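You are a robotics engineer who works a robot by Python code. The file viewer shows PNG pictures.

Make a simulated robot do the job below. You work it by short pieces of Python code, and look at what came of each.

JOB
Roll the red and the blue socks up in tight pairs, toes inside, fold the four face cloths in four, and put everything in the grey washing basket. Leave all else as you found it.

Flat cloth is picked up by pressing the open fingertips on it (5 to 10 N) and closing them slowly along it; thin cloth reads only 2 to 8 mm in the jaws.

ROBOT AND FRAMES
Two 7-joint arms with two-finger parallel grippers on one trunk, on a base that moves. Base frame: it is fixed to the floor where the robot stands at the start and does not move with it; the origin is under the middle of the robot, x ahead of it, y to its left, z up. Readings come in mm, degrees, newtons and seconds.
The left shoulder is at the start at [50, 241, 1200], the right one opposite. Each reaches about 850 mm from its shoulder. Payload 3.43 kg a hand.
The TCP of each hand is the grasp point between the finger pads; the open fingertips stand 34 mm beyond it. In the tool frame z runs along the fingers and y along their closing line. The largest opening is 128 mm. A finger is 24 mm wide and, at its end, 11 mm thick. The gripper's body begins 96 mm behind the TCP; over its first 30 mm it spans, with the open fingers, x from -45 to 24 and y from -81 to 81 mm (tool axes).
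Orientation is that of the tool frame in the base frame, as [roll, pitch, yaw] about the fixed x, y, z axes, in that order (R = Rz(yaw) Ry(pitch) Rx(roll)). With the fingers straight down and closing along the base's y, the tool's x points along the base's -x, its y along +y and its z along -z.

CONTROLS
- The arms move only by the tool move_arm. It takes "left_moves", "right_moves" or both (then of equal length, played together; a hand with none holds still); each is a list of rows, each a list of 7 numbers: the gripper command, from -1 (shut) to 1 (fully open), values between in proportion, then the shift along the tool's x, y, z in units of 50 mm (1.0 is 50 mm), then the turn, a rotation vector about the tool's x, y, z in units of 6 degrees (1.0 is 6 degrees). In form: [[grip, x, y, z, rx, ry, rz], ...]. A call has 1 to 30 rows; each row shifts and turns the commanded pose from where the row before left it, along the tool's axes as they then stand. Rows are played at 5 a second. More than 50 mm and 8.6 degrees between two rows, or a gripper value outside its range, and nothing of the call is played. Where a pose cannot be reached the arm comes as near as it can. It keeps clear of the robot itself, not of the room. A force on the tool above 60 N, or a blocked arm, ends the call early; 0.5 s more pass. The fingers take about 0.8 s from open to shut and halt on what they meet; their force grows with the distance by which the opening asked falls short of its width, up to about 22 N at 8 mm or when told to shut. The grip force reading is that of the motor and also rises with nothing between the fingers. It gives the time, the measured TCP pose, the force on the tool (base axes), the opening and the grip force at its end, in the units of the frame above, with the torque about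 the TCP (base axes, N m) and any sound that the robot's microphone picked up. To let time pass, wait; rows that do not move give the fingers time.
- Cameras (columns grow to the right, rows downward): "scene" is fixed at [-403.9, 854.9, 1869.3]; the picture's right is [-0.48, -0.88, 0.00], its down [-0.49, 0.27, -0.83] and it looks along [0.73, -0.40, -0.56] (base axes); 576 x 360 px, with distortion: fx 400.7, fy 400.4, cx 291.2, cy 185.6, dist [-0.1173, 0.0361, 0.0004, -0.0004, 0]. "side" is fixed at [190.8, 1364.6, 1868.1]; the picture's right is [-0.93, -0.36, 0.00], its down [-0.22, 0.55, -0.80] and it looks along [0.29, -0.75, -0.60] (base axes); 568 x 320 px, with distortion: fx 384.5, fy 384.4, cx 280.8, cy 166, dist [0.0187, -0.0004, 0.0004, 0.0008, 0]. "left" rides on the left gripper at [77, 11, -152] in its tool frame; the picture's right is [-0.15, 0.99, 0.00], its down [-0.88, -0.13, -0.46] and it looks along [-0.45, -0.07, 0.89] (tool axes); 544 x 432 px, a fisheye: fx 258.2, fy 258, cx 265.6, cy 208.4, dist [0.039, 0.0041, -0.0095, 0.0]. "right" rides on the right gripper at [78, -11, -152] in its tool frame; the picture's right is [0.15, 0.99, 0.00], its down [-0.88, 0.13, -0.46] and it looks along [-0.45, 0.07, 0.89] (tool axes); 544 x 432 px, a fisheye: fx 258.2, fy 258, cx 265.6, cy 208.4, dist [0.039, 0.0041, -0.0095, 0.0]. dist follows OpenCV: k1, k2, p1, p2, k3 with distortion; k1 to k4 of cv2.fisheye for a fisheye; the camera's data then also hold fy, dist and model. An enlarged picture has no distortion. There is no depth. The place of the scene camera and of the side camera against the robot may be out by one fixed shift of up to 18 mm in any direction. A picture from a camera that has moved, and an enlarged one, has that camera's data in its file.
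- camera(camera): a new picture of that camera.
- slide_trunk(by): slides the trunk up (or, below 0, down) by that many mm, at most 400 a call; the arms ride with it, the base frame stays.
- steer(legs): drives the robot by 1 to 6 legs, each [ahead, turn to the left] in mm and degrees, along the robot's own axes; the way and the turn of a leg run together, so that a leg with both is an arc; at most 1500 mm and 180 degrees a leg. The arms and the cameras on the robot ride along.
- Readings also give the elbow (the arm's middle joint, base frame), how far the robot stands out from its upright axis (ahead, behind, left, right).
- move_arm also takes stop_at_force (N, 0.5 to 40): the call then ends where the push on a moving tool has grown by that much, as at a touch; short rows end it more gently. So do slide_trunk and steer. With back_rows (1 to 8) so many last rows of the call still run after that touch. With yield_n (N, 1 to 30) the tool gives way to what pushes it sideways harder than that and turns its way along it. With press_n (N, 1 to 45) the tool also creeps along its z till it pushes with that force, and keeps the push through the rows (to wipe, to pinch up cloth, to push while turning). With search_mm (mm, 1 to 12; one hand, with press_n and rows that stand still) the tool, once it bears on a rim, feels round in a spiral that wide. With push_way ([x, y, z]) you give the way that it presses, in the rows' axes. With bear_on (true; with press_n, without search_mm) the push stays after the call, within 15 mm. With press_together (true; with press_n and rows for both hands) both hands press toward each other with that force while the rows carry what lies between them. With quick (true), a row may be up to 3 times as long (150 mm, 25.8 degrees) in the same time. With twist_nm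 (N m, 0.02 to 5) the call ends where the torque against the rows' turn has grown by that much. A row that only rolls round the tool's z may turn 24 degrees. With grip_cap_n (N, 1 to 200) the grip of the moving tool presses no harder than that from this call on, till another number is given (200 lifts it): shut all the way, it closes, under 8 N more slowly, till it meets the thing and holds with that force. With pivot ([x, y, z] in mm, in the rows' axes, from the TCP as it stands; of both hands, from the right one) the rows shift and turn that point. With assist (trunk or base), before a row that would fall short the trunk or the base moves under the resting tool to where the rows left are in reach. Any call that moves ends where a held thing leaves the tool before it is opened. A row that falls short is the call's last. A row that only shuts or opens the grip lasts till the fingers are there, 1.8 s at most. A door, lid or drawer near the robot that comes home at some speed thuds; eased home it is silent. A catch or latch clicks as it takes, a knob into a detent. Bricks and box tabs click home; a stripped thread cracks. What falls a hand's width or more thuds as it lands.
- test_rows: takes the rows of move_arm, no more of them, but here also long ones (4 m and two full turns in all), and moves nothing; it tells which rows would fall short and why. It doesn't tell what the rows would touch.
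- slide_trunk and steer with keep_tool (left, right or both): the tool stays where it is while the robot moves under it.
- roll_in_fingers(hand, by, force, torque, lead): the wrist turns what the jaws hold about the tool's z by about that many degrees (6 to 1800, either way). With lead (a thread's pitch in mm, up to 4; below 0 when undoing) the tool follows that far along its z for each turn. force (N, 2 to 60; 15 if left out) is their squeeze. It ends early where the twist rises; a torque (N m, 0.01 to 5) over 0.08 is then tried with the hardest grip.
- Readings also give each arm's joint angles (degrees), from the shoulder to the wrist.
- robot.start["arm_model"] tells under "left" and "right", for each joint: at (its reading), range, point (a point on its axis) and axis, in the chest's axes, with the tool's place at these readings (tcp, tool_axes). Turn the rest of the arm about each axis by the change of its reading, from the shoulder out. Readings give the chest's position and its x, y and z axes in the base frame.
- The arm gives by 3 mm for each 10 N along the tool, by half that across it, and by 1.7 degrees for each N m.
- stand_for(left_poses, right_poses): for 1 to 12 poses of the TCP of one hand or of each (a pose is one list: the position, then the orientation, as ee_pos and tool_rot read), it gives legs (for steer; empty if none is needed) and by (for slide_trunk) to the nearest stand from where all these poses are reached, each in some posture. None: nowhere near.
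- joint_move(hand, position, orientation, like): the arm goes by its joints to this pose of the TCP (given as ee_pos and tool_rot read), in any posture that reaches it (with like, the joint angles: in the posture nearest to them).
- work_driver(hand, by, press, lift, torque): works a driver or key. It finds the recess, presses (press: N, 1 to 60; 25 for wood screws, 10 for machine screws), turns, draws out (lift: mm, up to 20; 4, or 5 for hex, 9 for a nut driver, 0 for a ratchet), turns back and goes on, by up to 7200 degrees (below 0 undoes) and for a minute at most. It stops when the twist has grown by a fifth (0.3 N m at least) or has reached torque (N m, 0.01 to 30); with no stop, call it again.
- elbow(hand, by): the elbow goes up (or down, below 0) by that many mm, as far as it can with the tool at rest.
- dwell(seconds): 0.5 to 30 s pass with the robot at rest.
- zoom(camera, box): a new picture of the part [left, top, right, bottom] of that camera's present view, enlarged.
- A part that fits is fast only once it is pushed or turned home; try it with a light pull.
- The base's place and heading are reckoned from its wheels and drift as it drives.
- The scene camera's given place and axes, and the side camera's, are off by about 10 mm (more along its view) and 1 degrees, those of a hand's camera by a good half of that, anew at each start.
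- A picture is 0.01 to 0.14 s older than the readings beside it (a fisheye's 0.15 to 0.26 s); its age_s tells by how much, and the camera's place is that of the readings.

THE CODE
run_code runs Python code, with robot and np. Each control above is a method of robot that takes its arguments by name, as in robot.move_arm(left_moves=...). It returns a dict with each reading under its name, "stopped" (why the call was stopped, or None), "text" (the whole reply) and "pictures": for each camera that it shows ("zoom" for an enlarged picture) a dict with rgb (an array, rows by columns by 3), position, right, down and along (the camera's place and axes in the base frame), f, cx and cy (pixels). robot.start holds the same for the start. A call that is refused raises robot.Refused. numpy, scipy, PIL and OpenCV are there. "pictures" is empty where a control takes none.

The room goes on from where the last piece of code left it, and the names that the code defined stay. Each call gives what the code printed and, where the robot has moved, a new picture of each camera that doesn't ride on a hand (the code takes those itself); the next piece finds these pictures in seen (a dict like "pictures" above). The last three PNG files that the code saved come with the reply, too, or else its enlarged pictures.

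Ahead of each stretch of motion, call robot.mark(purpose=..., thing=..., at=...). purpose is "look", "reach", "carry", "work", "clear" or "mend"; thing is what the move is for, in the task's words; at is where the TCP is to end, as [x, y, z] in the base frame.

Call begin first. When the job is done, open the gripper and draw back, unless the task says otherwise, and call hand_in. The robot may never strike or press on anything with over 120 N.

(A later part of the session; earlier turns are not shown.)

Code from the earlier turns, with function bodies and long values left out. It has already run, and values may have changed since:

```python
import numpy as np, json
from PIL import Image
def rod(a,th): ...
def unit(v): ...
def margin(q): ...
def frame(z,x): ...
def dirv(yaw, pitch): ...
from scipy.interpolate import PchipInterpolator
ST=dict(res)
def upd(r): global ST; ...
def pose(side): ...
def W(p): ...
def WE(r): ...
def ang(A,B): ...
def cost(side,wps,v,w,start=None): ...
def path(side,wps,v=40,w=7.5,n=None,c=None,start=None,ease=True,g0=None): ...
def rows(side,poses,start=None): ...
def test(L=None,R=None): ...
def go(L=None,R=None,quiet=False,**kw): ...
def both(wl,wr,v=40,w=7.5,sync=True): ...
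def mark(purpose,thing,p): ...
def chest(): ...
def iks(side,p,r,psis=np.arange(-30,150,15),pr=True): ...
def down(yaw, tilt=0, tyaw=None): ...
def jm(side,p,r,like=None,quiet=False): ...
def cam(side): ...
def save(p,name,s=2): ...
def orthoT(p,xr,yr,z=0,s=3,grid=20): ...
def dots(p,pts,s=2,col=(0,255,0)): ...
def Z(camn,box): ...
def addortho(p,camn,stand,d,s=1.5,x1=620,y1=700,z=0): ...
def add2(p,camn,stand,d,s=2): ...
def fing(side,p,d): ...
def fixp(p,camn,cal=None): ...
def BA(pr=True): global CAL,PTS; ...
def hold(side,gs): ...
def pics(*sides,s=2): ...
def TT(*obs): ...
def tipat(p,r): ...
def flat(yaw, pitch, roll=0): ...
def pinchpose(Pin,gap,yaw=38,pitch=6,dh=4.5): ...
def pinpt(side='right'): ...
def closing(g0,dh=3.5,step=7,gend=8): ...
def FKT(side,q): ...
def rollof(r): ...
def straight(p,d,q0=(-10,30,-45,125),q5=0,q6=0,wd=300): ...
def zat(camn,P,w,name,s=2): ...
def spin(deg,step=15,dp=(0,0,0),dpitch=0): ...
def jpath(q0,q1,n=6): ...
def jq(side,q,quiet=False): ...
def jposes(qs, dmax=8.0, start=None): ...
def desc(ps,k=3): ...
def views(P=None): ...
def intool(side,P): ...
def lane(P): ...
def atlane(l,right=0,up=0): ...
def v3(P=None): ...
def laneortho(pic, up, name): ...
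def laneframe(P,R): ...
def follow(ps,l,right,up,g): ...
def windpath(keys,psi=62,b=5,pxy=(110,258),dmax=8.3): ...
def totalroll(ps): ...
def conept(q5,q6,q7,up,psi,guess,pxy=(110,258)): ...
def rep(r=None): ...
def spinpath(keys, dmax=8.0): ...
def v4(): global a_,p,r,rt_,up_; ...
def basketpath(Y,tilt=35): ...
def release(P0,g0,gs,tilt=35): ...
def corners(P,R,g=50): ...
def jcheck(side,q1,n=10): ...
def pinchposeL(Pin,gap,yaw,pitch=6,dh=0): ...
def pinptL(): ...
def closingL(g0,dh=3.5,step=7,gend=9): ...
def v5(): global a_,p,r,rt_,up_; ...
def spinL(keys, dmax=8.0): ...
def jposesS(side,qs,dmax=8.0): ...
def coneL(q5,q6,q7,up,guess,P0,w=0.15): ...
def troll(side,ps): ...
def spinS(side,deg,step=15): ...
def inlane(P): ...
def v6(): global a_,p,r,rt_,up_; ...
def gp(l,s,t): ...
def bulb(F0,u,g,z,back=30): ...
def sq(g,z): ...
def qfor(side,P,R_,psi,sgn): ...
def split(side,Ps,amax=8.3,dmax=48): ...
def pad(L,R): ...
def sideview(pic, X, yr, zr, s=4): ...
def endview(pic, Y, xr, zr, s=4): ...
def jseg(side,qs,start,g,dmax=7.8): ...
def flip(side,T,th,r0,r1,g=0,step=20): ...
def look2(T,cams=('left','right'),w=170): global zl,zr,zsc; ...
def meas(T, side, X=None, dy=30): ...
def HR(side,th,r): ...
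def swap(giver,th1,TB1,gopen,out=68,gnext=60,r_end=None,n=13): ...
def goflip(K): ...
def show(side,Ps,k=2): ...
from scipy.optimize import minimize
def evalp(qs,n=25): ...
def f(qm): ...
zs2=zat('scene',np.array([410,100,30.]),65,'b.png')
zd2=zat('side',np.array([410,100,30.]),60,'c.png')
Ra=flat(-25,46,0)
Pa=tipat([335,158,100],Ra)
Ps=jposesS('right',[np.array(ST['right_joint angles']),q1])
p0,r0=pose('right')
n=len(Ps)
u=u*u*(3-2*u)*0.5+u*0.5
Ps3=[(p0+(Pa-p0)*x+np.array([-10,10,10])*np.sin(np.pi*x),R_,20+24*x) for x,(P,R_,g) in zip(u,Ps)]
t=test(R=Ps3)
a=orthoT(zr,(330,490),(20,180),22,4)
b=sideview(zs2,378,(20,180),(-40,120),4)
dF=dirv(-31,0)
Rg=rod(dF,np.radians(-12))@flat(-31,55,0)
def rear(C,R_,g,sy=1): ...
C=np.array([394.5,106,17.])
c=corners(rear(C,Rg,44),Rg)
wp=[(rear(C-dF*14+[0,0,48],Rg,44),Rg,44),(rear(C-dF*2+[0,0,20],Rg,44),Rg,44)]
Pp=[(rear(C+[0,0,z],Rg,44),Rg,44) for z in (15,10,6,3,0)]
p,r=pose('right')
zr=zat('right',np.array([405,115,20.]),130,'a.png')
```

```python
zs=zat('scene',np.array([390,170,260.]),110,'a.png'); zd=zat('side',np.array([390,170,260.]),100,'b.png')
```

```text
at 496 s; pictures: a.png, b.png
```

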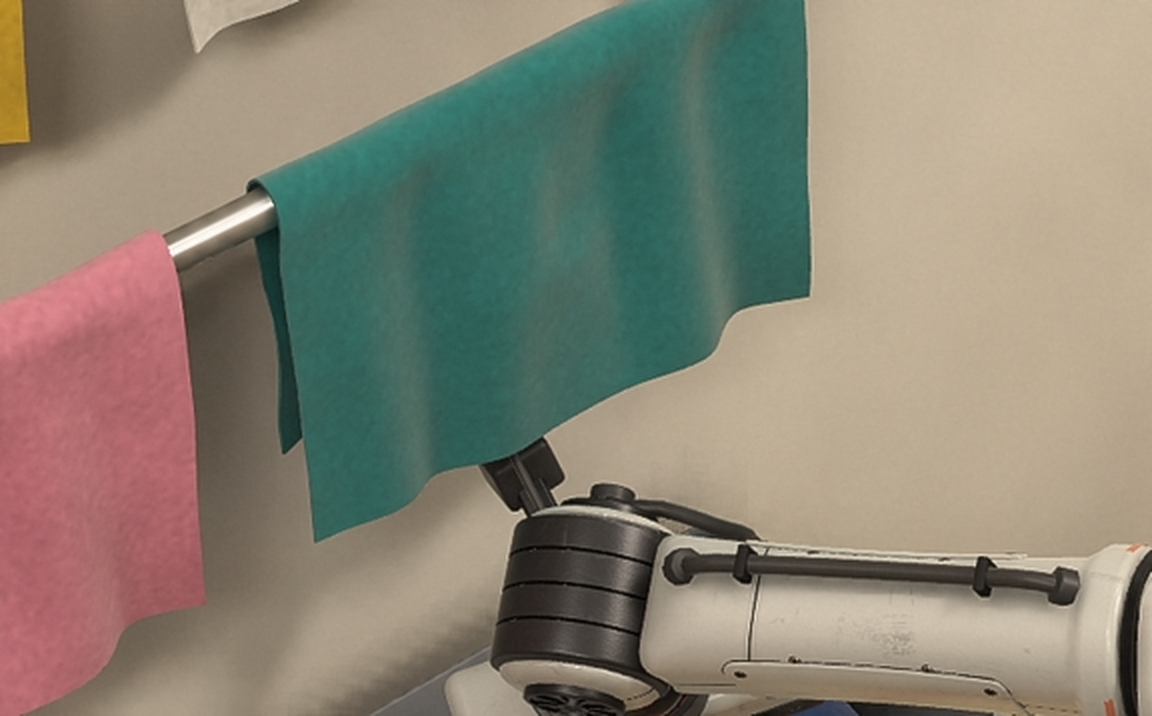

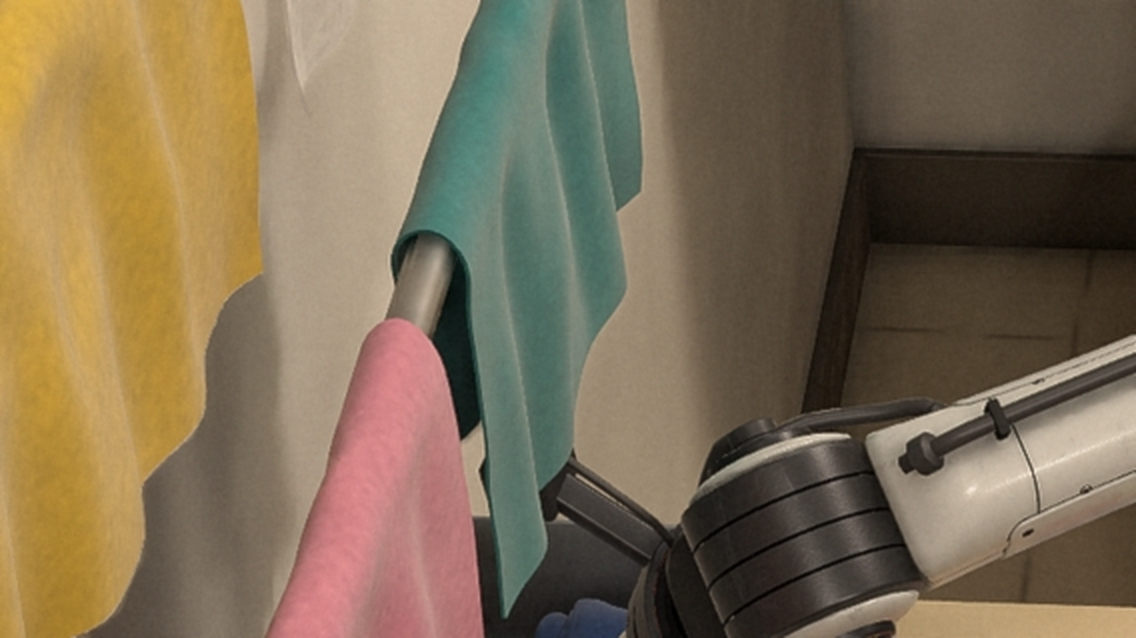

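```python
p,r=pose('right')
gs=[38,32,26,21,16,12,0,0,0]; gg=[41,35,29,23,18,14,11,10,10]
Pp=[(p+(44-a)/2*r[:,1]+[0,0,-0.0],r,g) for g,a in zip(gs,gg)]
mark('mend','blue pair of socks',Pp[-1][0]); go(R=Pp)
zr=zat('right',np.array([400,110,25.]),130,'a.png')
```

```text
L p [293.1 546.1 151. ] z [ 0.85  0.09 -0.51] x [-0.5  -0.17 -0.85] F [-3.6  1.6  1.7] gap 35.4 gf 0.2 q [  98.   45. -120.  113.   20.  -64.  111.]
R p [392.8 121.6  51.9] z [ 0.41 -0.44 -0.8 ] x [ 0.76 -0.32  0.56] F [ 1.3 -0.1  3.7] gap 6.5 gf 9.0 q [  70.    3.  -69.   37.   25.  -80. -116.]
t 497.8 stopped None chestz 1130.7 {}
at 498 s; pictures: scene, side, a.png
```

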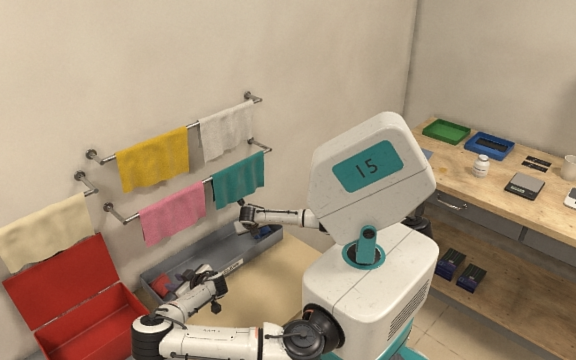

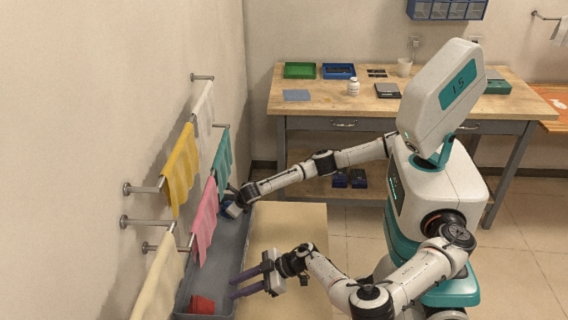

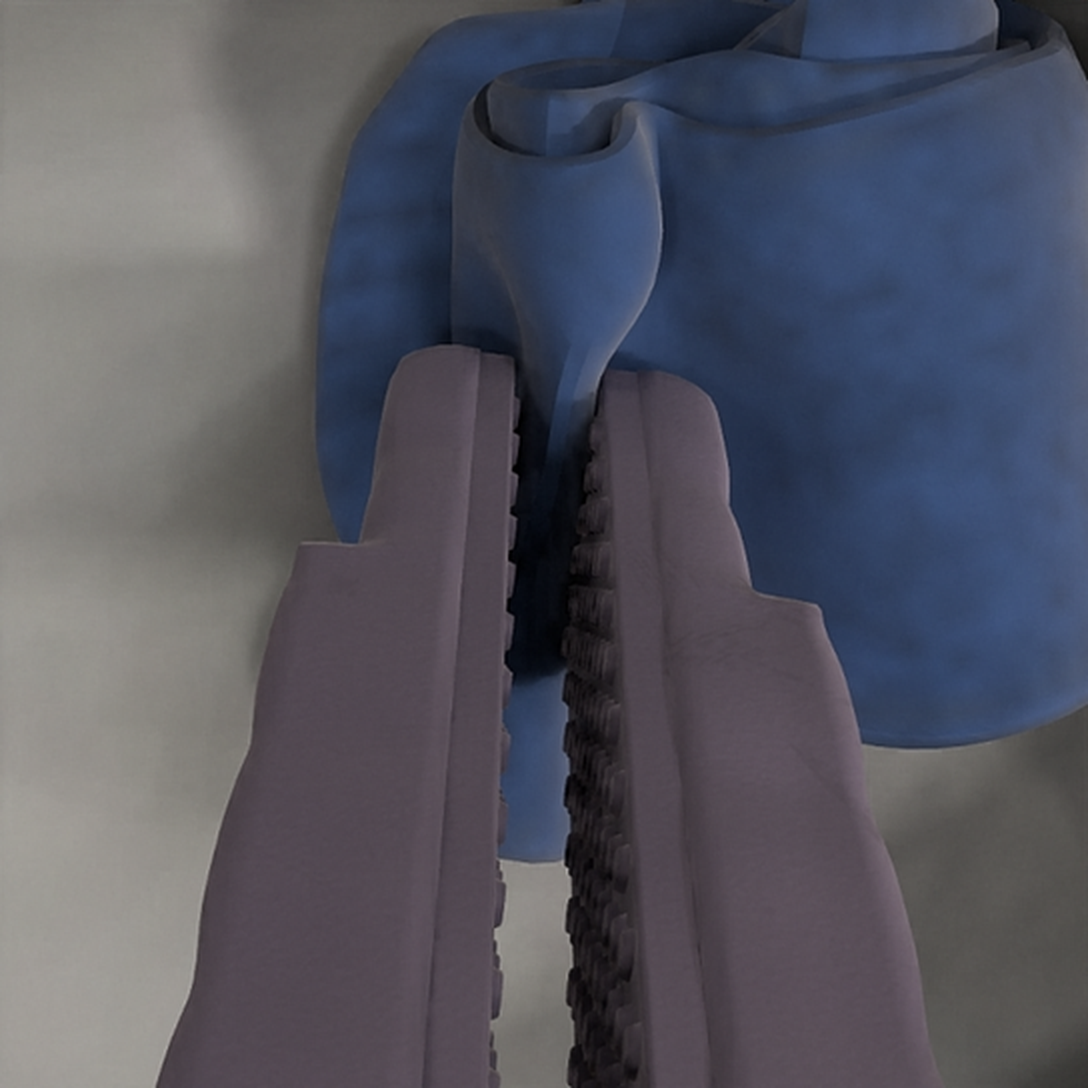

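```python
p,r=pose('right'); t0=p+34*r[:,2]; print(t0)
R1=flat(-28,43,2); R2=flat(-15,33,0); R3=flat(0,30,0)
wp=[(tipat(t0+[-3,3,14],R1),R1,0),(tipat([392,130,85],R2),R2,0),(tipat([385,165,140],R3),R3,0)]
Pp=path('right',wp,v=22,w=6)
for P,R_,g in Pp:
    c=corners(P,R_,10); k=c[:,2]>225; print((P+34*R_[:,2]).round(),c[k,0].max().round() if k.any() else '')
test(R=Pp)
```

```text
[406.62 106.62  24.68]
[407. 107.  26.] 403.0
[406. 108.  29.] 381.0
[405. 109.  35.] 358.0
[402. 111.  43.] 363.0
[398. 117.  58.] 343.0
[393. 126.  77.] 324.0
[390. 135.  94.] 310.0
[388. 146. 112.] 301.0
[386. 159. 130.] 292.0
[385. 165. 140.] 289.0
test 10 rows: every row is in reach
at 498 s; pictures: scene, side
```

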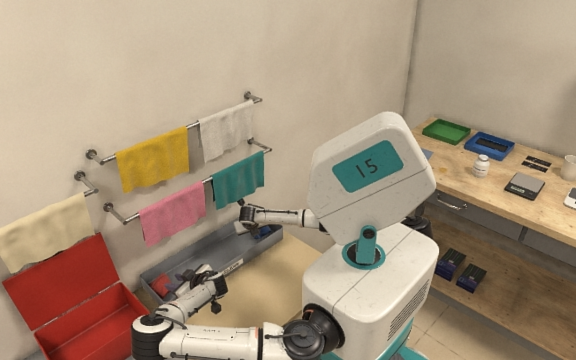

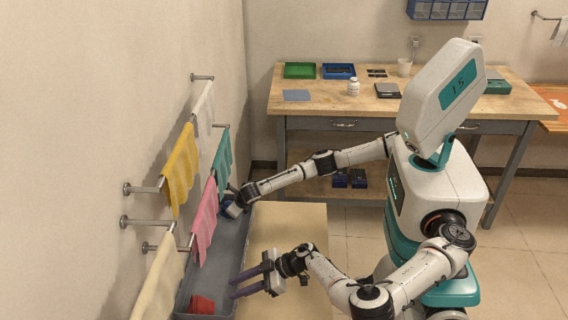

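```python
mark('mend','blue pair of socks',Pp[-1][0]); go(R=Pp)
T=np.array([400,150,80.])
zl=zat('left',T,150,'a.png'); zs=zat('scene',T,85,'b.png'); zd=zat('side',T,80,'c.png')
```

```text
L p [293.2 546.  150.9] z [ 0.85  0.09 -0.51] x [-0.5  -0.17 -0.85] F [-4.   1.7  1.8] gap 35.4 gf 0.1 q [  98.   45. -120.  113.   20.  -64.  111.]
R p [355.5 165.  157.5] z [ 0.87 -0.   -0.5 ] x [ 0.5  -0.    0.87] F [ 1.9 -1.2 -2.5] gap 6.5 gf 8.9 q [  63.   34.  -73.   98.   14.  -66. -110.]
t 500.2 stopped None chestz 1130.7 {}
at 501 s; pictures: scene, side, a.png, b.png, c.png
```

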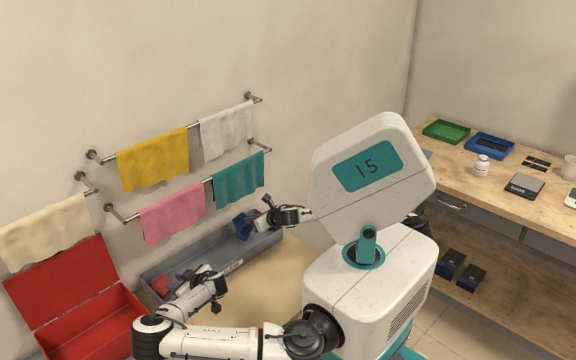

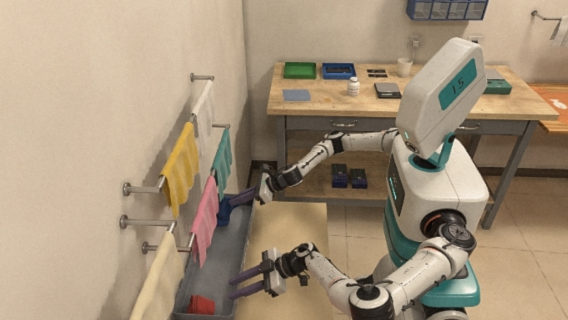

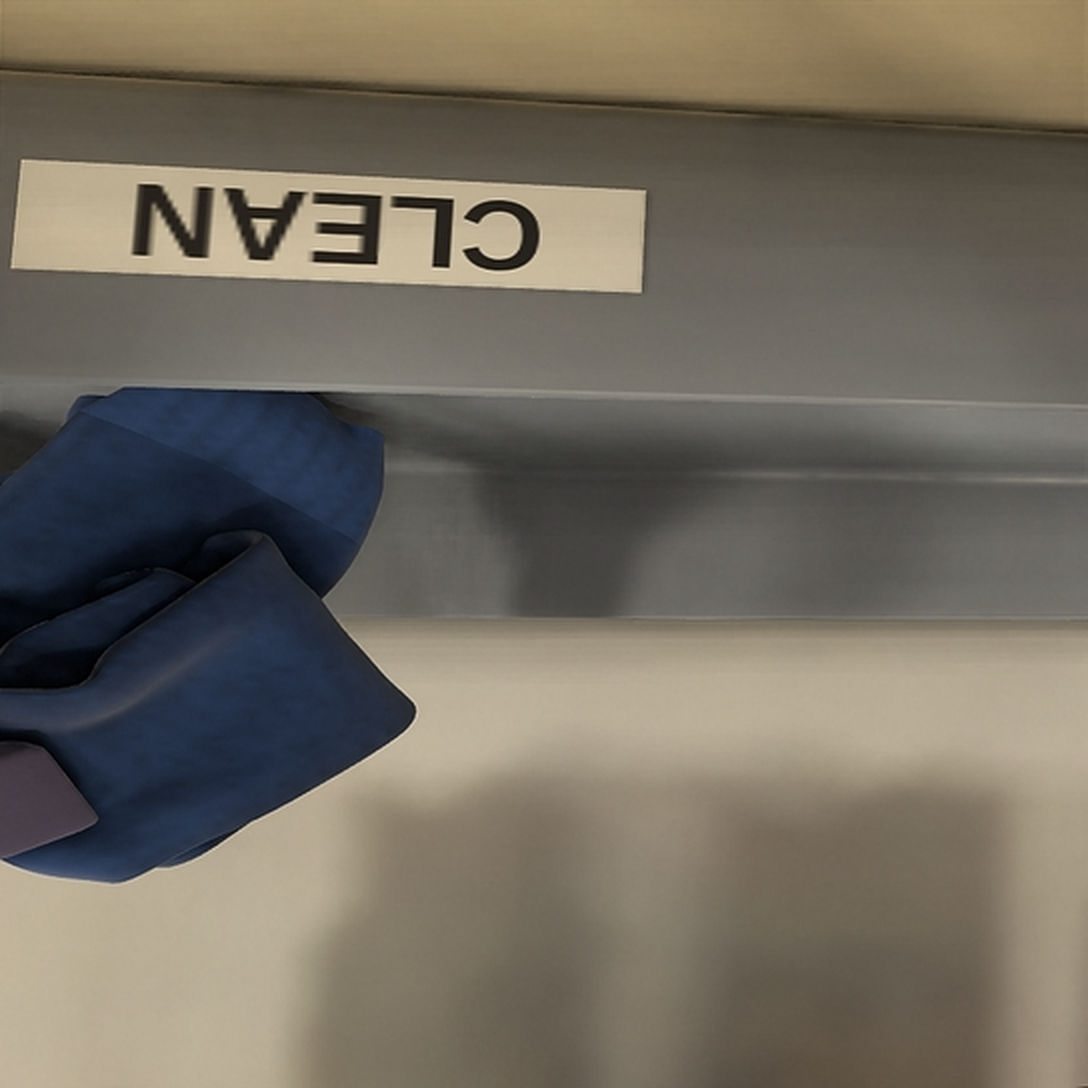

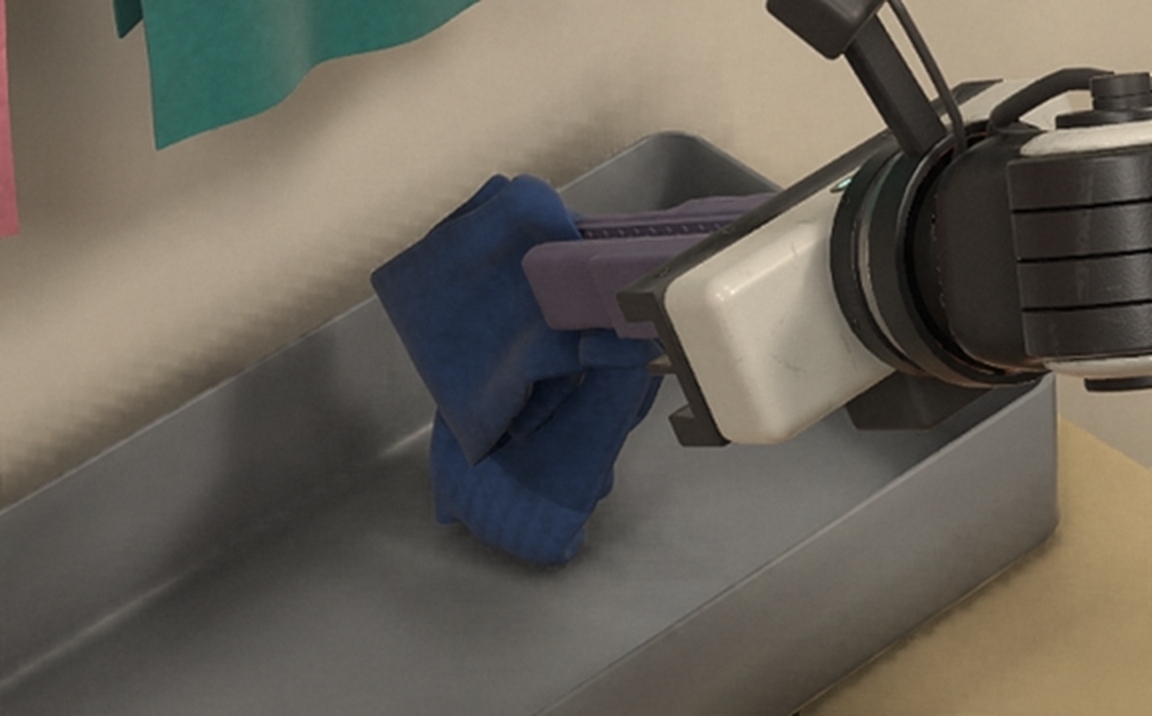

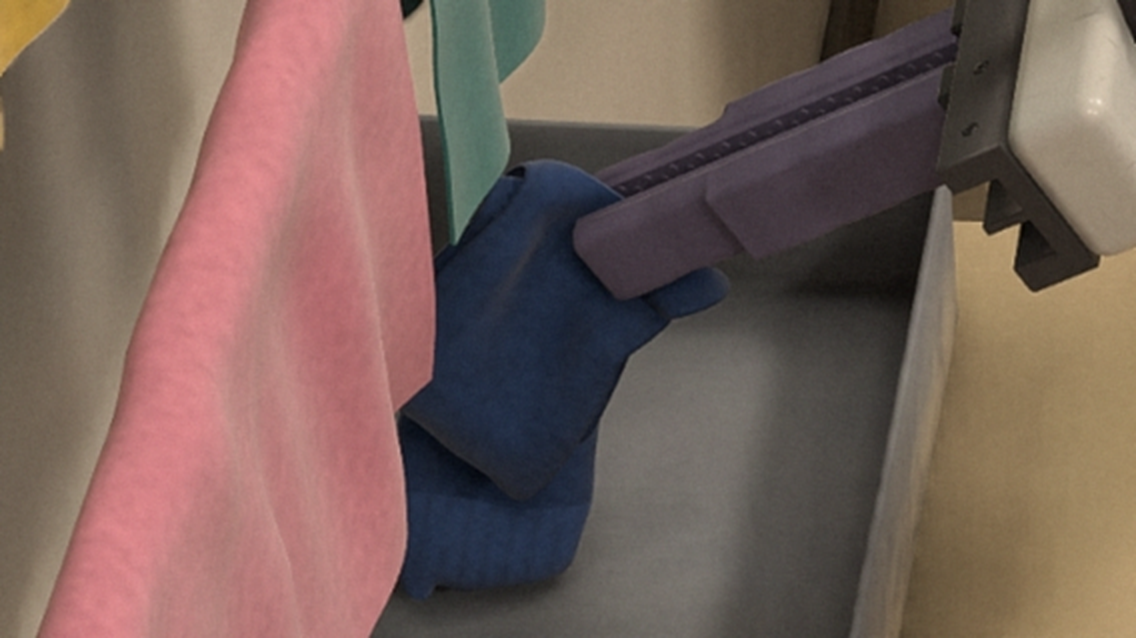

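```python
zr=zat('right',np.array([405,165,105.]),150,'a.png')
zl=zat('left',np.array([400,175,105.]),75,'b.png'); zs=zat('scene',np.array([400,175,105.]),45,'c.png')
```

```text
at 501 s; pictures: a.png, b.png, c.png
```

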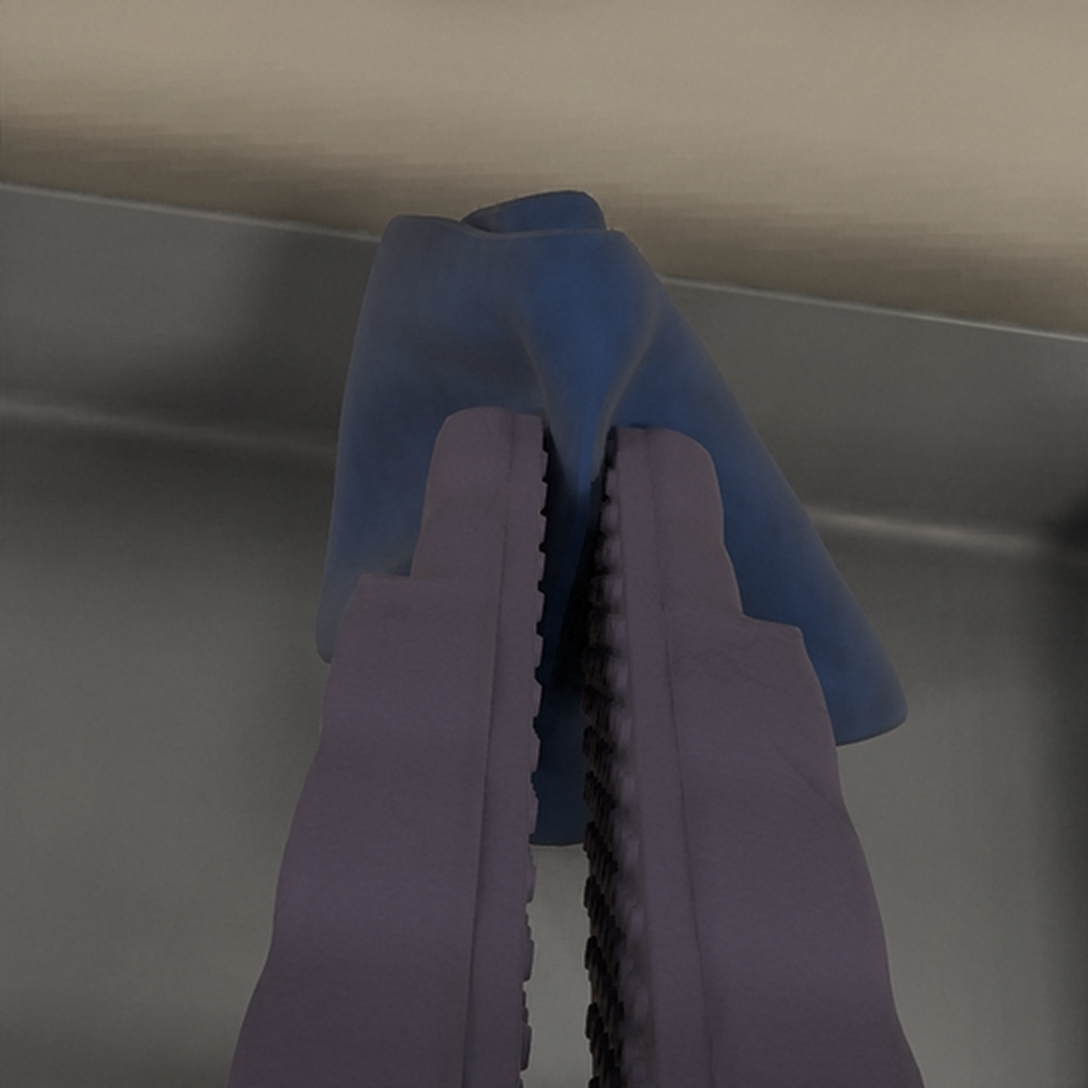

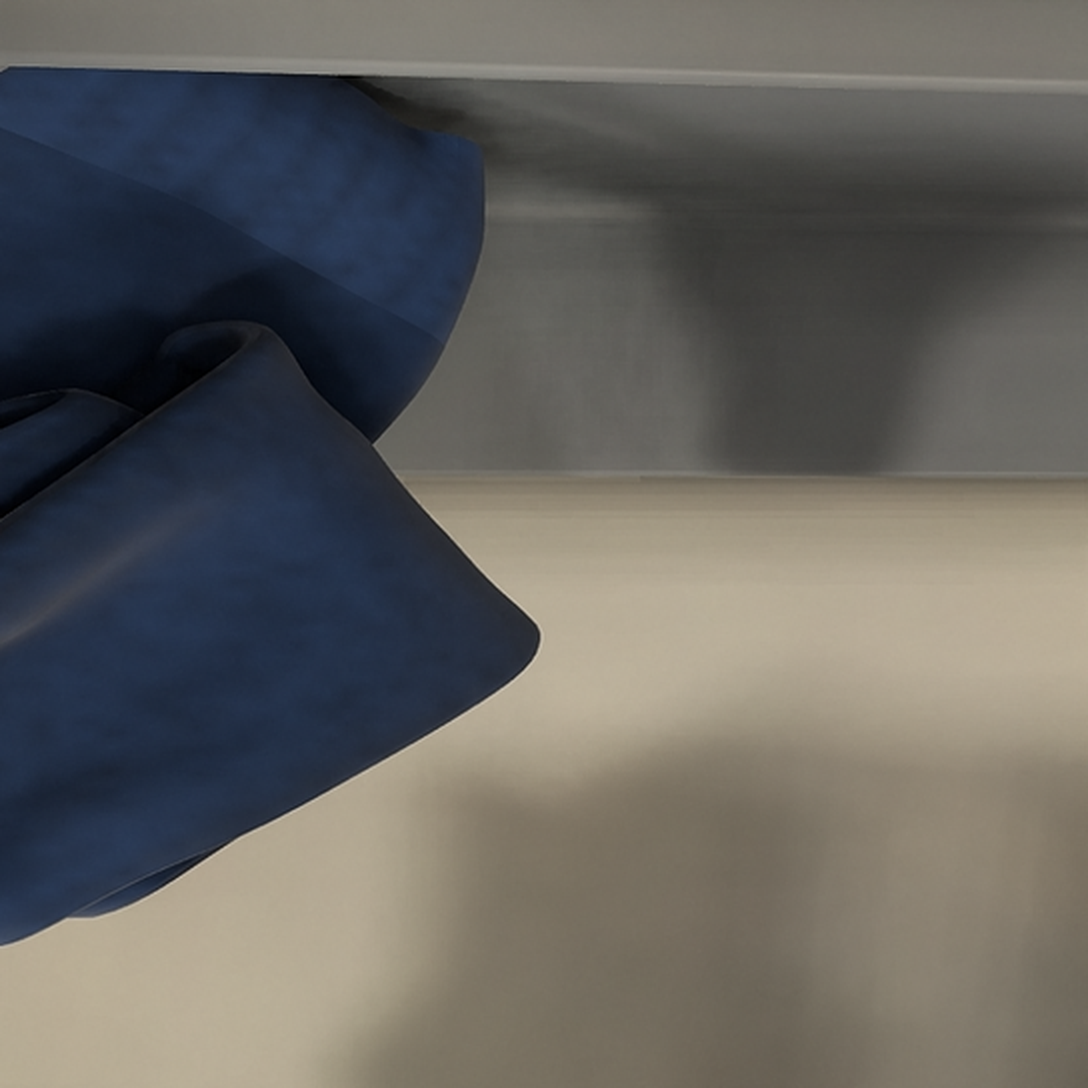

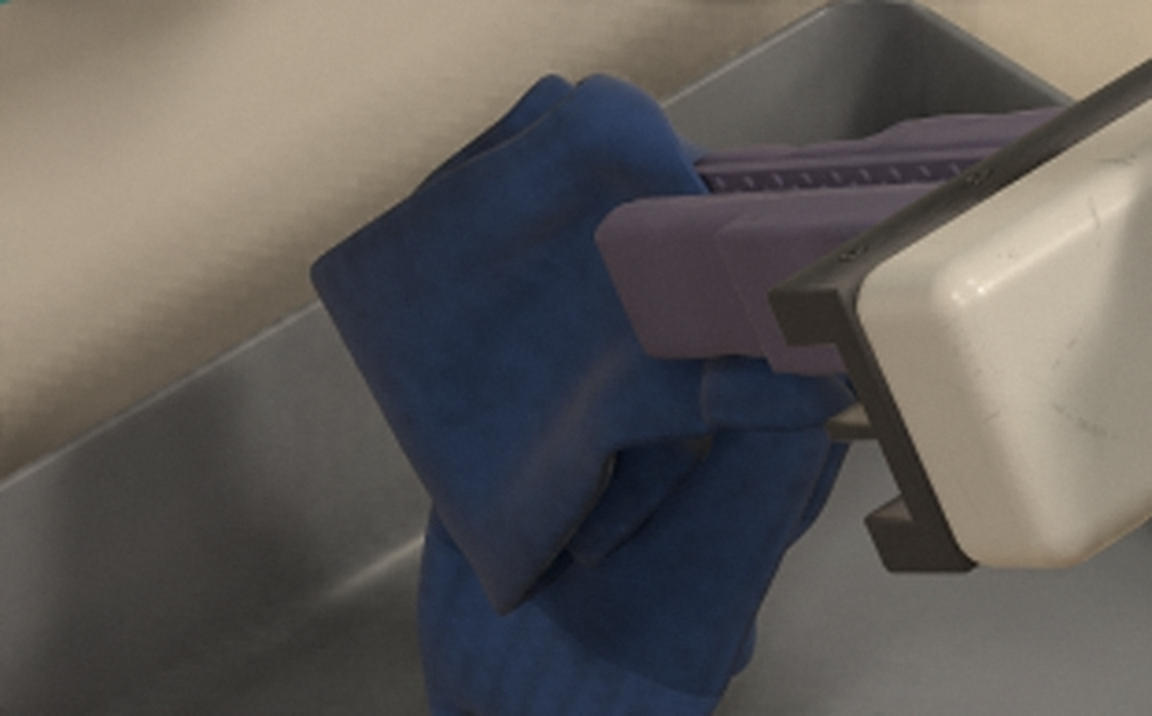

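```python
print(TT((zl,538,635),(zs,313,270)),TT((zl,258,325),(zs,505,608)))
R_=flat(90,30,0); iks('right',tipat([175,275,450],R_),R_,np.arange(15,135,15))
R_=flat(90,-20,0); iks('right',tipat([170,370,210],R_),R_,np.arange(15,135,15))
R_=flat(90,10,0); iks('right',tipat([175,320,320],R_),R_,np.arange(15,135,15))
R_=flat(-90,0,180); iks('left',tipat([185,310,355],R_),R_,np.arange(0,135,15))
```

```text
(array([451.1, 194.1, 109.6]), [2.6, 2.6]) (array([406.1, 196.1,  65.2]), [2.6, 2.6])
right [175.   245.56 467.  ]
    15 [  76.   16.  -12.   83.   94. -108.  155.] elb [ 37.  -3. 321.] m 7
    15 [ 76.  16. -12.  83. -86. 108. -25.] elb [ 37.  -3. 321.] m 7
    30 [ 79.  25. -24.  83. 105. -98. 153.] elb [ 25. -46. 339.] m 17
    30 [ 79.  25. -24.  83. -75.  98. -27.] elb [ 25. -46. 339.] m 17
    45 [ 85.  33. -38.  83. 116. -89. 150.] elb [  9. -83. 367.] m 22
    45 [ 85.  33. -38.  83. -64.  89. -30.] elb [  9. -83. 367.] m 26
    60 [ 94.  40. -55.  83. 128. -80. 144.] elb [ -11. -110.  403.] m 28
    60 [ 94.  40. -55.  83. -52.  80. -36.] elb [ -11. -110.  403.] m 35
    75 [106.  44. -75.  83. 141. -73. 137.] elb [ -32. -126.  445.] m 23
    75 [106.  44. -75.  83. -39.  73. -43.] elb [ -32. -126.  445.] m 42
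    90 [119.  45. -96.  83. 155. -67. 128.] elb [ -53. -129.  489.] m 9
    90 [119.  45. -96.  83. -25.  67. -52.] elb [ -53. -129.  489.] m 48
    90 [-61. 135.  84.  83. 155. -67. 128.] elb [ -53. -129.  489.] m 5
    90 [-61. 135.  84.  83. -25.  67. -52.] elb [ -53. -129.  489.] m 5
    105 [ 132.   42. -116.   83.  -10.   64.  -62.] elb [ -74. -120.  532.] m 31
    105 [-48. 138.  64.  83. -10.  64. -62.] elb [ -74. -120.  532.] m 9
    120 [ 143.   37. -134.   83.    6.   64.  -74.] elb [-91. -98. 572.] m 13
    120 [-37. 143.  46.  83.   6.  64. -74.] elb [-91. -98. 572.] m 4
right [170.   338.05 198.37]
    15 [ 23.   6. -16.  77. 120. -74.  92.] elb [-122.   47.   98.] m 29
    15 [ 23.   6. -16.  77. -60.  74. -88.] elb [-122.   47.   98.] m 29
    30 [ 26.  15. -28.  77. 134. -67.  86.] elb [-110.    6.  112.] m 30
    30 [ 26.  15. -28.  77. -46.  67. -94.] elb [-110.    6.  112.] m 38
    45 [ 32.  22. -42.  77. 149. -61.  78.] elb [-92. -30. 135.] m 15
    45 [  32.   22.  -42.   77.  -31.   61. -102.] elb [-92. -30. 135.] m 45
    60 [  39.   28.  -57.   77.  -14.   57. -112.] elb [-71. -56. 165.] m 51
    75 [  49.   32.  -74.   77.    4.   56. -124.] elb [-48. -73. 201.] m 48
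    90 [  60.   33.  -91.   77. -158.  -59.   46.] elb [-25. -78. 240.] m 6
    90 [  60.   33.  -91.   77.   22.   59. -134.] elb [-25. -78. 240.] m 38
    105 [  71.   32. -109.   77. -142.  -63.   36.] elb [ -2. -71. 278.] m 22
    105 [  71.   32. -109.   77.   38.   63. -144.] elb [ -2. -71. 278.] m 28
    120 [  80.   28. -126.   77. -128.  -70.   29.] elb [ 18. -52. 315.] m 21
    120 [  80.   28. -126.   77.   52.   70. -151.] elb [ 18. -52. 315.] m 21
right [175.   286.52 325.9 ]
    15 [ 42.  14.  -9.  97.  96. -87. 138.] elb [-42.   5. 164.] m 28
    15 [ 42.  14.  -9.  97. -84.  87. -42.] elb [-42.   5. 164.] m 28
    30 [ 45.  24. -20.  97. 106. -76. 135.] elb [-44. -46. 187.] m 37
    30 [ 45.  24. -20.  97. -74.  76. -45.] elb [-44. -46. 187.] m 39
    45 [ 50.  34. -33.  97. 117. -65. 131.] elb [-45. -90. 221.] m 41
    45 [ 50.  34. -33.  97. -63.  65. -49.] elb [-45. -90. 221.] m 47
    60 [ 60.  43. -48.  97. 130. -56. 124.] elb [ -46. -123.  267.] m 34
    60 [ 60.  43. -48.  97. -50.  56. -56.] elb [ -46. -123.  267.] m 47
    75 [ 73.  49. -68.  97. 147. -48. 113.] elb [ -46. -144.  319.] m 17
    75 [ 73.  49. -68.  97. -33.  48. -67.] elb [ -46. -144.  319.] m 47
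    90 [ 90.  51. -91.  97. -13.  44. -82.] elb [ -45. -151.  375.] m 47
    105 [ 106.   48. -114.   97.    9.   43.  -98.] elb [ -44. -143.  430.] m 33
    120 [ 119.   42. -134.   97. -151.  -47.   67.] elb [ -41. -120.  482.] m 13
    120 [ 119.   42. -134.   97.   29.   47. -113.] elb [ -41. -120.  482.] m 13
    120 [ -61.  138.   46.   97. -151.  -47.   67.] elb [ -41. -120.  482.] m 5
    120 [ -61.  138.   46.   97.   29.   47. -113.] elb [ -41. -120.  482.] m 5
left [185. 344. 355.]
    0 [ 41.   2.   1.  93.  93. -91. -45.] elb [-41. 571. 157.] m 24
    0 [ 41.   2.   1.  93. -87.  91. 135.] elb [-41. 571. 157.] m 24
    15 [ 42.  13.  -9.  93. 103. -81. -46.] elb [-43. 625. 165.] m 34
    15 [ 42.  13.  -9.  93. -77.  81. 134.] elb [-43. 625. 165.] m 34
    30 [ 45.  23. -21.  93. 114. -70. -50.] elb [-45. 675. 186.] m 45
    30 [ 45.  23. -21.  93. -66.  70. 130.] elb [-45. 675. 186.] m 42
    45 [ 51.  33. -34.  93. 127. -60. -56.] elb [-46. 718. 220.] m 37
    45 [ 51.  33. -34.  93. -53.  60. 124.] elb [-46. 718. 220.] m 48
    60 [ 60.  41. -50.  93. 142. -52. -65.] elb [-45. 750. 263.] m 22
    60 [ 60.  41. -50.  93. -38.  52. 115.] elb [-45. 750. 263.] m 51
    75 [ 72.  46. -69.  93. 160. -47. -78.] elb [-44. 771. 314.] m 4
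    75 [ 72.  46. -69.  93. -20.  47. 102.] elb [-44. 771. 314.] m 51
    90 [ 88.  48. -91.  93.   1.  45.  87.] elb [-42. 777. 368.] m 51
    105 [ 104.   46. -113.   93. -159.  -47. -108.] elb [-39. 769. 422.] m 5
    105 [ 104.   46. -113.   93.   21.   47.   72.] elb [-39. 769. 422.] m 34
    120 [ 116.   40. -132.   93. -140.  -53. -121.] elb [-35. 748. 471.] m 15
    120 [ 116.   40. -132.   93.   40.   53.   59.] elb [-35. 748. 471.] m 15
    120 [ -64.  140.   48.   93. -140.  -53. -121.] elb [-35. 748. 471.] m 2
    120 [-64. 140.  48.  93.  40.  53.  59.] elb [-35. 748. 471.] m 2
at 501 s; pictures: none, as the robot has not moved
```

```python
def evalq(side,qs,n=21):
    qs=np.array(qs,float); s=np.r_[0,np.cumsum(np.abs(np.diff(qs,axis=0)).max(1)+1e-6)]; I=PchipInterpolator(s,qs)
    return [FKT(side,I(u)) for u in np.linspace(0,s[-1],n)]
def plan(side,q0,q1,pen,tilt=10,fev=1200):
    def f(qm):
        E=evalq(side,[q0,qm,q1]); tp=np.array([P+34*R_[:,2] for P,R_,_ in E])
        L=np.linalg.norm(np.diff(tp,axis=0),axis=1).sum(); A=sum(ang(E[i][1],E[i+1][1]) for i in range(len(E)-1))
        return L+2*A+3*sum(pen(P,R_) for P,R_,_ in E)+20*np.clip(18-margin(qm),0,None)+tilt*sum(abs(R_[2,1]) for _,R_,_ in E)+0.5*np.abs(qm-(q0+q1)/2)[:4].sum()
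    o=minimize(f,(q0+q1)/2,method='Powell',options=dict(maxfev=fev)); return o.x
def resample(side,qs,n,g0,g1,Pend=None):
    # n rows, eased, along the joint spline, spaced by tool motion
    E=evalq(side,qs,300); d=np.r_[0,np.cumsum([max(ang(a[1],b[1])/7.5,np.linalg.norm(a[0]-b[0])/38) for a,b in zip(E[:-1],E[1:])])]
    if n is None: return d[-1]
    w=np.ones(n); w[0]=w[-1]=.5; u=np.cumsum(w)/w.sum(); p0,r0=pose(side); e0=p0-E[0][0]; e1=(Pend[0]-E[-1][0]) if Pend else 0*e0
    out=[]
    for x in u:
        i=min(np.searchsorted(d,x*d[-1]),299); out.append((E[i][0]+e0*(1-x)+e1*x,E[i][1],g0+(g1-g0)*x))
    if Pend: out[-1]=(Pend[0],Pend[1],g1)
    return out
def penR(P,R_):
    t=P+34*R_[:,2]; far=t+np.array([R_[0,2],R_[1,2],0])/np.hypot(R_[0,2],R_[1,2])*65
    return min(max(far[0]-355,0),max(t[2]-195,0))+min(max(385-far[0],0),max(195-t[2],0))*0.3+max(-R_[2,2]-0.65,0)*100+max(R_[2,2]+0.3,0)*100
def penL(P,R_):
    c=corners(P,R_,60); return np.max(np.minimum(np.clip(c[:,0]-350,0,None),np.clip(c[:,2]-200,0,None)))+max(110-c[:,2].min(),0)+max(415-(P+34*R_[:,2])[1],0)
RR=flat(90,30,0); PR=tipat([175,275,440],RR); RL=flat(-90,0,180); PL=tipat([188,410,345],RL)
qR0=np.array(ST['right_joint angles']); qL0=np.array(ST['left_joint angles'])
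qR1=qfor('right',PR,RR,90,1); qL1=qfor('left',PL,RL,90,1)
qRm=plan('right',qR0,qR1,penR); qLm=plan('left',qL0,qL1,penL,tilt=0)
print(qR0.round(),qRm.round(),qR1.round()); print(qL0.round(),qLm.round(),qL1.round())
n=int(np.ceil(max(resample('right',[qR0,qRm,qR1],None,0,0),resample('left',[qL0,qLm,qL1],None,0,0))))+3
A=resample('right',[qR0,qRm,qR1],n,0,0,(PR,RR)); B=resample('left',[qL0,qLm,qL1],n,36,64,(PL,RL))
show('right',A); print(); show('left',B); test(L=B,R=A)
```

```text
[  63.   34.  -73.   98.   14.  -66. -110.] [ 82.  52. -98.  90. -17.  16. -79.] [118.  46. -95.  85. -26.  66. -52.]
[  98.   45. -120.  113.   20.  -64.  111.] [  91.   67. -108.  103.    2.   14.   90.] [ 90.  58. -96.  88.   4.  60.  83.]
[391. 157. 134.] z [ 0.89  0.03 -0.46] x [0.46 0.03 0.89] minZ 122.0 maxX 398.0 maxY 230.0
[399. 150. 121.] z [ 0.91  0.2  -0.36] x [0.34 0.12 0.93] minZ 109.0 maxX 411.0 maxY 201.0
[388. 164. 124.] z [ 0.86  0.4  -0.32] x [0.27 0.17 0.95] minZ 112.0 maxX 407.0 maxY 199.0
[366. 189. 142.] z [ 0.74  0.6  -0.3 ] x [0.24 0.19 0.95] minZ 131.0 maxX 391.0 maxY 219.0
[336. 216. 176.] z [ 0.58  0.76 -0.3 ] x [0.23 0.2  0.95] minZ 162.0 maxX 367.0 maxY 241.0
[303. 241. 230.] z [ 0.39  0.87 -0.3 ] x [0.22 0.23 0.95] minZ 215.0 maxX 338.0 maxY 260.0
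[275. 257. 289.] z [ 0.26  0.91 -0.33] x [0.17 0.29 0.94] minZ 275.0 maxX 317.0 maxY 271.0
[243. 267. 348.] z [ 0.14  0.92 -0.37] x [0.12 0.36 0.93] minZ 335.0 maxX 301.0 maxY 277.0
[206. 273. 403.] z [ 0.05  0.9  -0.44] x [0.05 0.44 0.9 ] minZ 391.0 maxX 275.0 maxY 280.0
[175. 275. 440.] z [ 0.    0.87 -0.5 ] x [0.   0.5  0.87] minZ 430.0 maxX 250.0 maxY 281.0

[324. 549. 132.] z [ 0.86  0.04 -0.51] x [-0.5  -0.16 -0.85] minZ 118.0 maxX 334.0 maxY 622.0
[328. 545. 136.] z [ 0.87 -0.15 -0.48] x [-0.5  -0.1  -0.86] minZ 120.0 maxX 337.0 maxY 650.0
[326. 535. 149.] z [ 0.85 -0.32 -0.43] x [-0.46 -0.03 -0.89] minZ 127.0 maxX 341.0 maxY 669.0
[317. 520. 167.] z [ 0.79 -0.48 -0.37] x [-0.41  0.03 -0.91] minZ 133.0 maxX 338.0 maxY 680.0
[301. 499. 190.] z [ 0.71 -0.63 -0.31] x [-0.35  0.08 -0.94] minZ 144.0 maxX 327.0 maxY 682.0
[280. 476. 218.] z [ 0.59 -0.77 -0.25] x [-0.28  0.1  -0.96] minZ 159.0 maxX 310.0 maxY 674.0
[257. 453. 251.] z [ 0.45 -0.87 -0.18] x [-0.2   0.1  -0.98] minZ 179.0 maxX 290.0 maxY 661.0
[234. 435. 284.] z [ 0.3  -0.95 -0.11] x [-0.12  0.08 -0.99] minZ 201.0 maxX 269.0 maxY 651.0
[209. 420. 319.] z [ 0.13 -0.99 -0.05] x [-0.05  0.04 -1.  ] minZ 226.0 maxX 267.0 maxY 635.0
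[188. 410. 345.] z [ 0. -1.  0.] x [ 0.  0. -1.] minZ 245.0 maxX 263.0 maxY 619.0
test 19 rows: every row is in reach
at 501 s; pictures: scene, side
```

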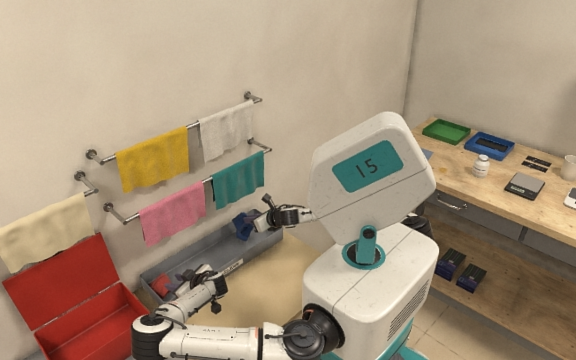

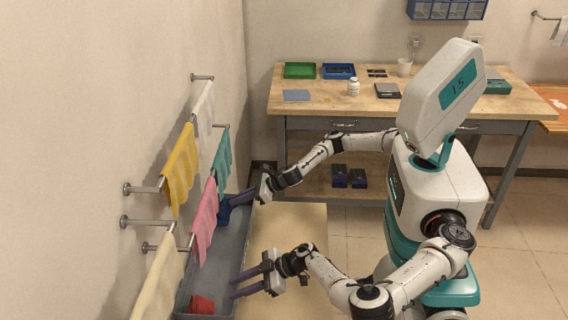

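```python
tz=np.array([(P+34*R_[:,2]) for P,R_,g in A]); u=np.arange(1,len(A)+1)/len(A)
zt=np.interp(u,[0,.1,.25,.45,.6,1],[140,146,168,200,250,440]); xt=np.interp(u,[0,.15,.3,.45,1],[385,383,370,335,175])
A2=[(tipat([min(t[0],x) if k<0.5 else t[0],max(t[1],165),max(t[2],z) if k<0.6 else t[2]],R_),R_,0) for t,z,x,k,(P,R_,g) in zip(tz,zt,xt,u,A)]
show('right',A2,1)
t=test(L=B,R=A2)
if 'every row' in t:
    mark('mend','blue pair of socks',PR); go(L=B,R=A2)
    T=np.array([178,315,380.]); zl=zat('left',T,230,'a.png'); zs=zat('scene',T,100,'b.png'); zd=zat('side',T,100,'c.png')
```

```text
[384. 165. 143.] z [ 0.89  0.03 -0.46] x [0.46 0.03 0.89] minZ 132.0 maxX 391.0 maxY 237.0
[384. 165. 147.] z [ 0.91  0.1  -0.4 ] x [0.4  0.08 0.91] minZ 135.0 maxX 393.0 maxY 228.0
[382. 165. 154.] z [ 0.91  0.2  -0.36] x [0.34 0.12 0.93] minZ 142.0 maxX 395.0 maxY 215.0
[378. 165. 162.] z [ 0.89  0.3  -0.33] x [0.3  0.15 0.94] minZ 149.0 maxX 393.0 maxY 201.0
[373. 165. 170.] z [ 0.86  0.4  -0.32] x [0.27 0.17 0.95] minZ 158.0 maxX 392.0 maxY 199.0
[366. 176. 179.] z [ 0.81  0.5  -0.31] x [0.25 0.18 0.95] minZ 166.0 maxX 389.0 maxY 208.0
[354. 189. 187.] z [ 0.74  0.6  -0.3 ] x [0.24 0.19 0.95] minZ 175.0 maxX 379.0 maxY 219.0
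[342. 202. 195.] z [ 0.66  0.68 -0.3 ] x [0.23 0.19 0.95] minZ 183.0 maxX 370.0 maxY 230.0
[328. 216. 208.] z [ 0.58  0.76 -0.3 ] x [0.23 0.2  0.95] minZ 194.0 maxX 359.0 maxY 241.0
[319. 229. 225.] z [ 0.48  0.82 -0.3 ] x [0.23 0.21 0.95] minZ 211.0 maxX 352.0 maxY 251.0
[303. 241. 243.] z [ 0.39  0.87 -0.3 ] x [0.22 0.23 0.95] minZ 228.0 maxX 338.0 maxY 260.0
[289. 250. 260.] z [ 0.32  0.9  -0.31] x [0.2  0.26 0.95] minZ 246.0 maxX 324.0 maxY 266.0
[275. 257. 289.] z [ 0.26  0.91 -0.33] x [0.17 0.29 0.94] minZ 275.0 maxX 317.0 maxY 271.0
[259. 262. 320.] z [ 0.19  0.92 -0.35] x [0.15 0.32 0.94] minZ 306.0 maxX 310.0 maxY 275.0
[243. 267. 348.] z [ 0.14  0.92 -0.37] x [0.12 0.36 0.93] minZ 335.0 maxX 301.0 maxY 277.0
[224. 270. 377.] z [ 0.09  0.91 -0.4 ] x [0.08 0.4  0.91] minZ 365.0 maxX 289.0 maxY 279.0
[206. 273. 403.] z [ 0.05  0.9  -0.44] x [0.05 0.44 0.9 ] minZ 391.0 maxX 275.0 maxY 280.0
[186. 274. 428.] z [ 0.02  0.88 -0.48] x [0.02 0.48 0.88] minZ 417.0 maxX 259.0 maxY 281.0
[175. 275. 440.] z [ 0.    0.87 -0.5 ] x [0.   0.5  0.87] minZ 430.0 maxX 250.0 maxY 281.0
test 19 rows: every row is in reach
L p [187.2 444.7 345.6] z [ 0.01 -1.   -0.  ] x [ 0.  0. -1.] F [-4.1  0.6  1.6] gap 63.6 gf 0.1 q [ 84.  58. -87.  88.  -2.  60.  88.]
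R p [175.8 245.4 457.4] z [-0.    0.86 -0.5 ] x [0.   0.5  0.86] F [ 2.2 -0.6 -2.9] gap 5.1 gf 22.0 q [ 136.   41. -123.   84.   -4.   63.  -67.]
t 505.4 stopped None chestz 1129.9 {}
at 506 s; pictures: scene, side, a.png, b.png, c.png
```

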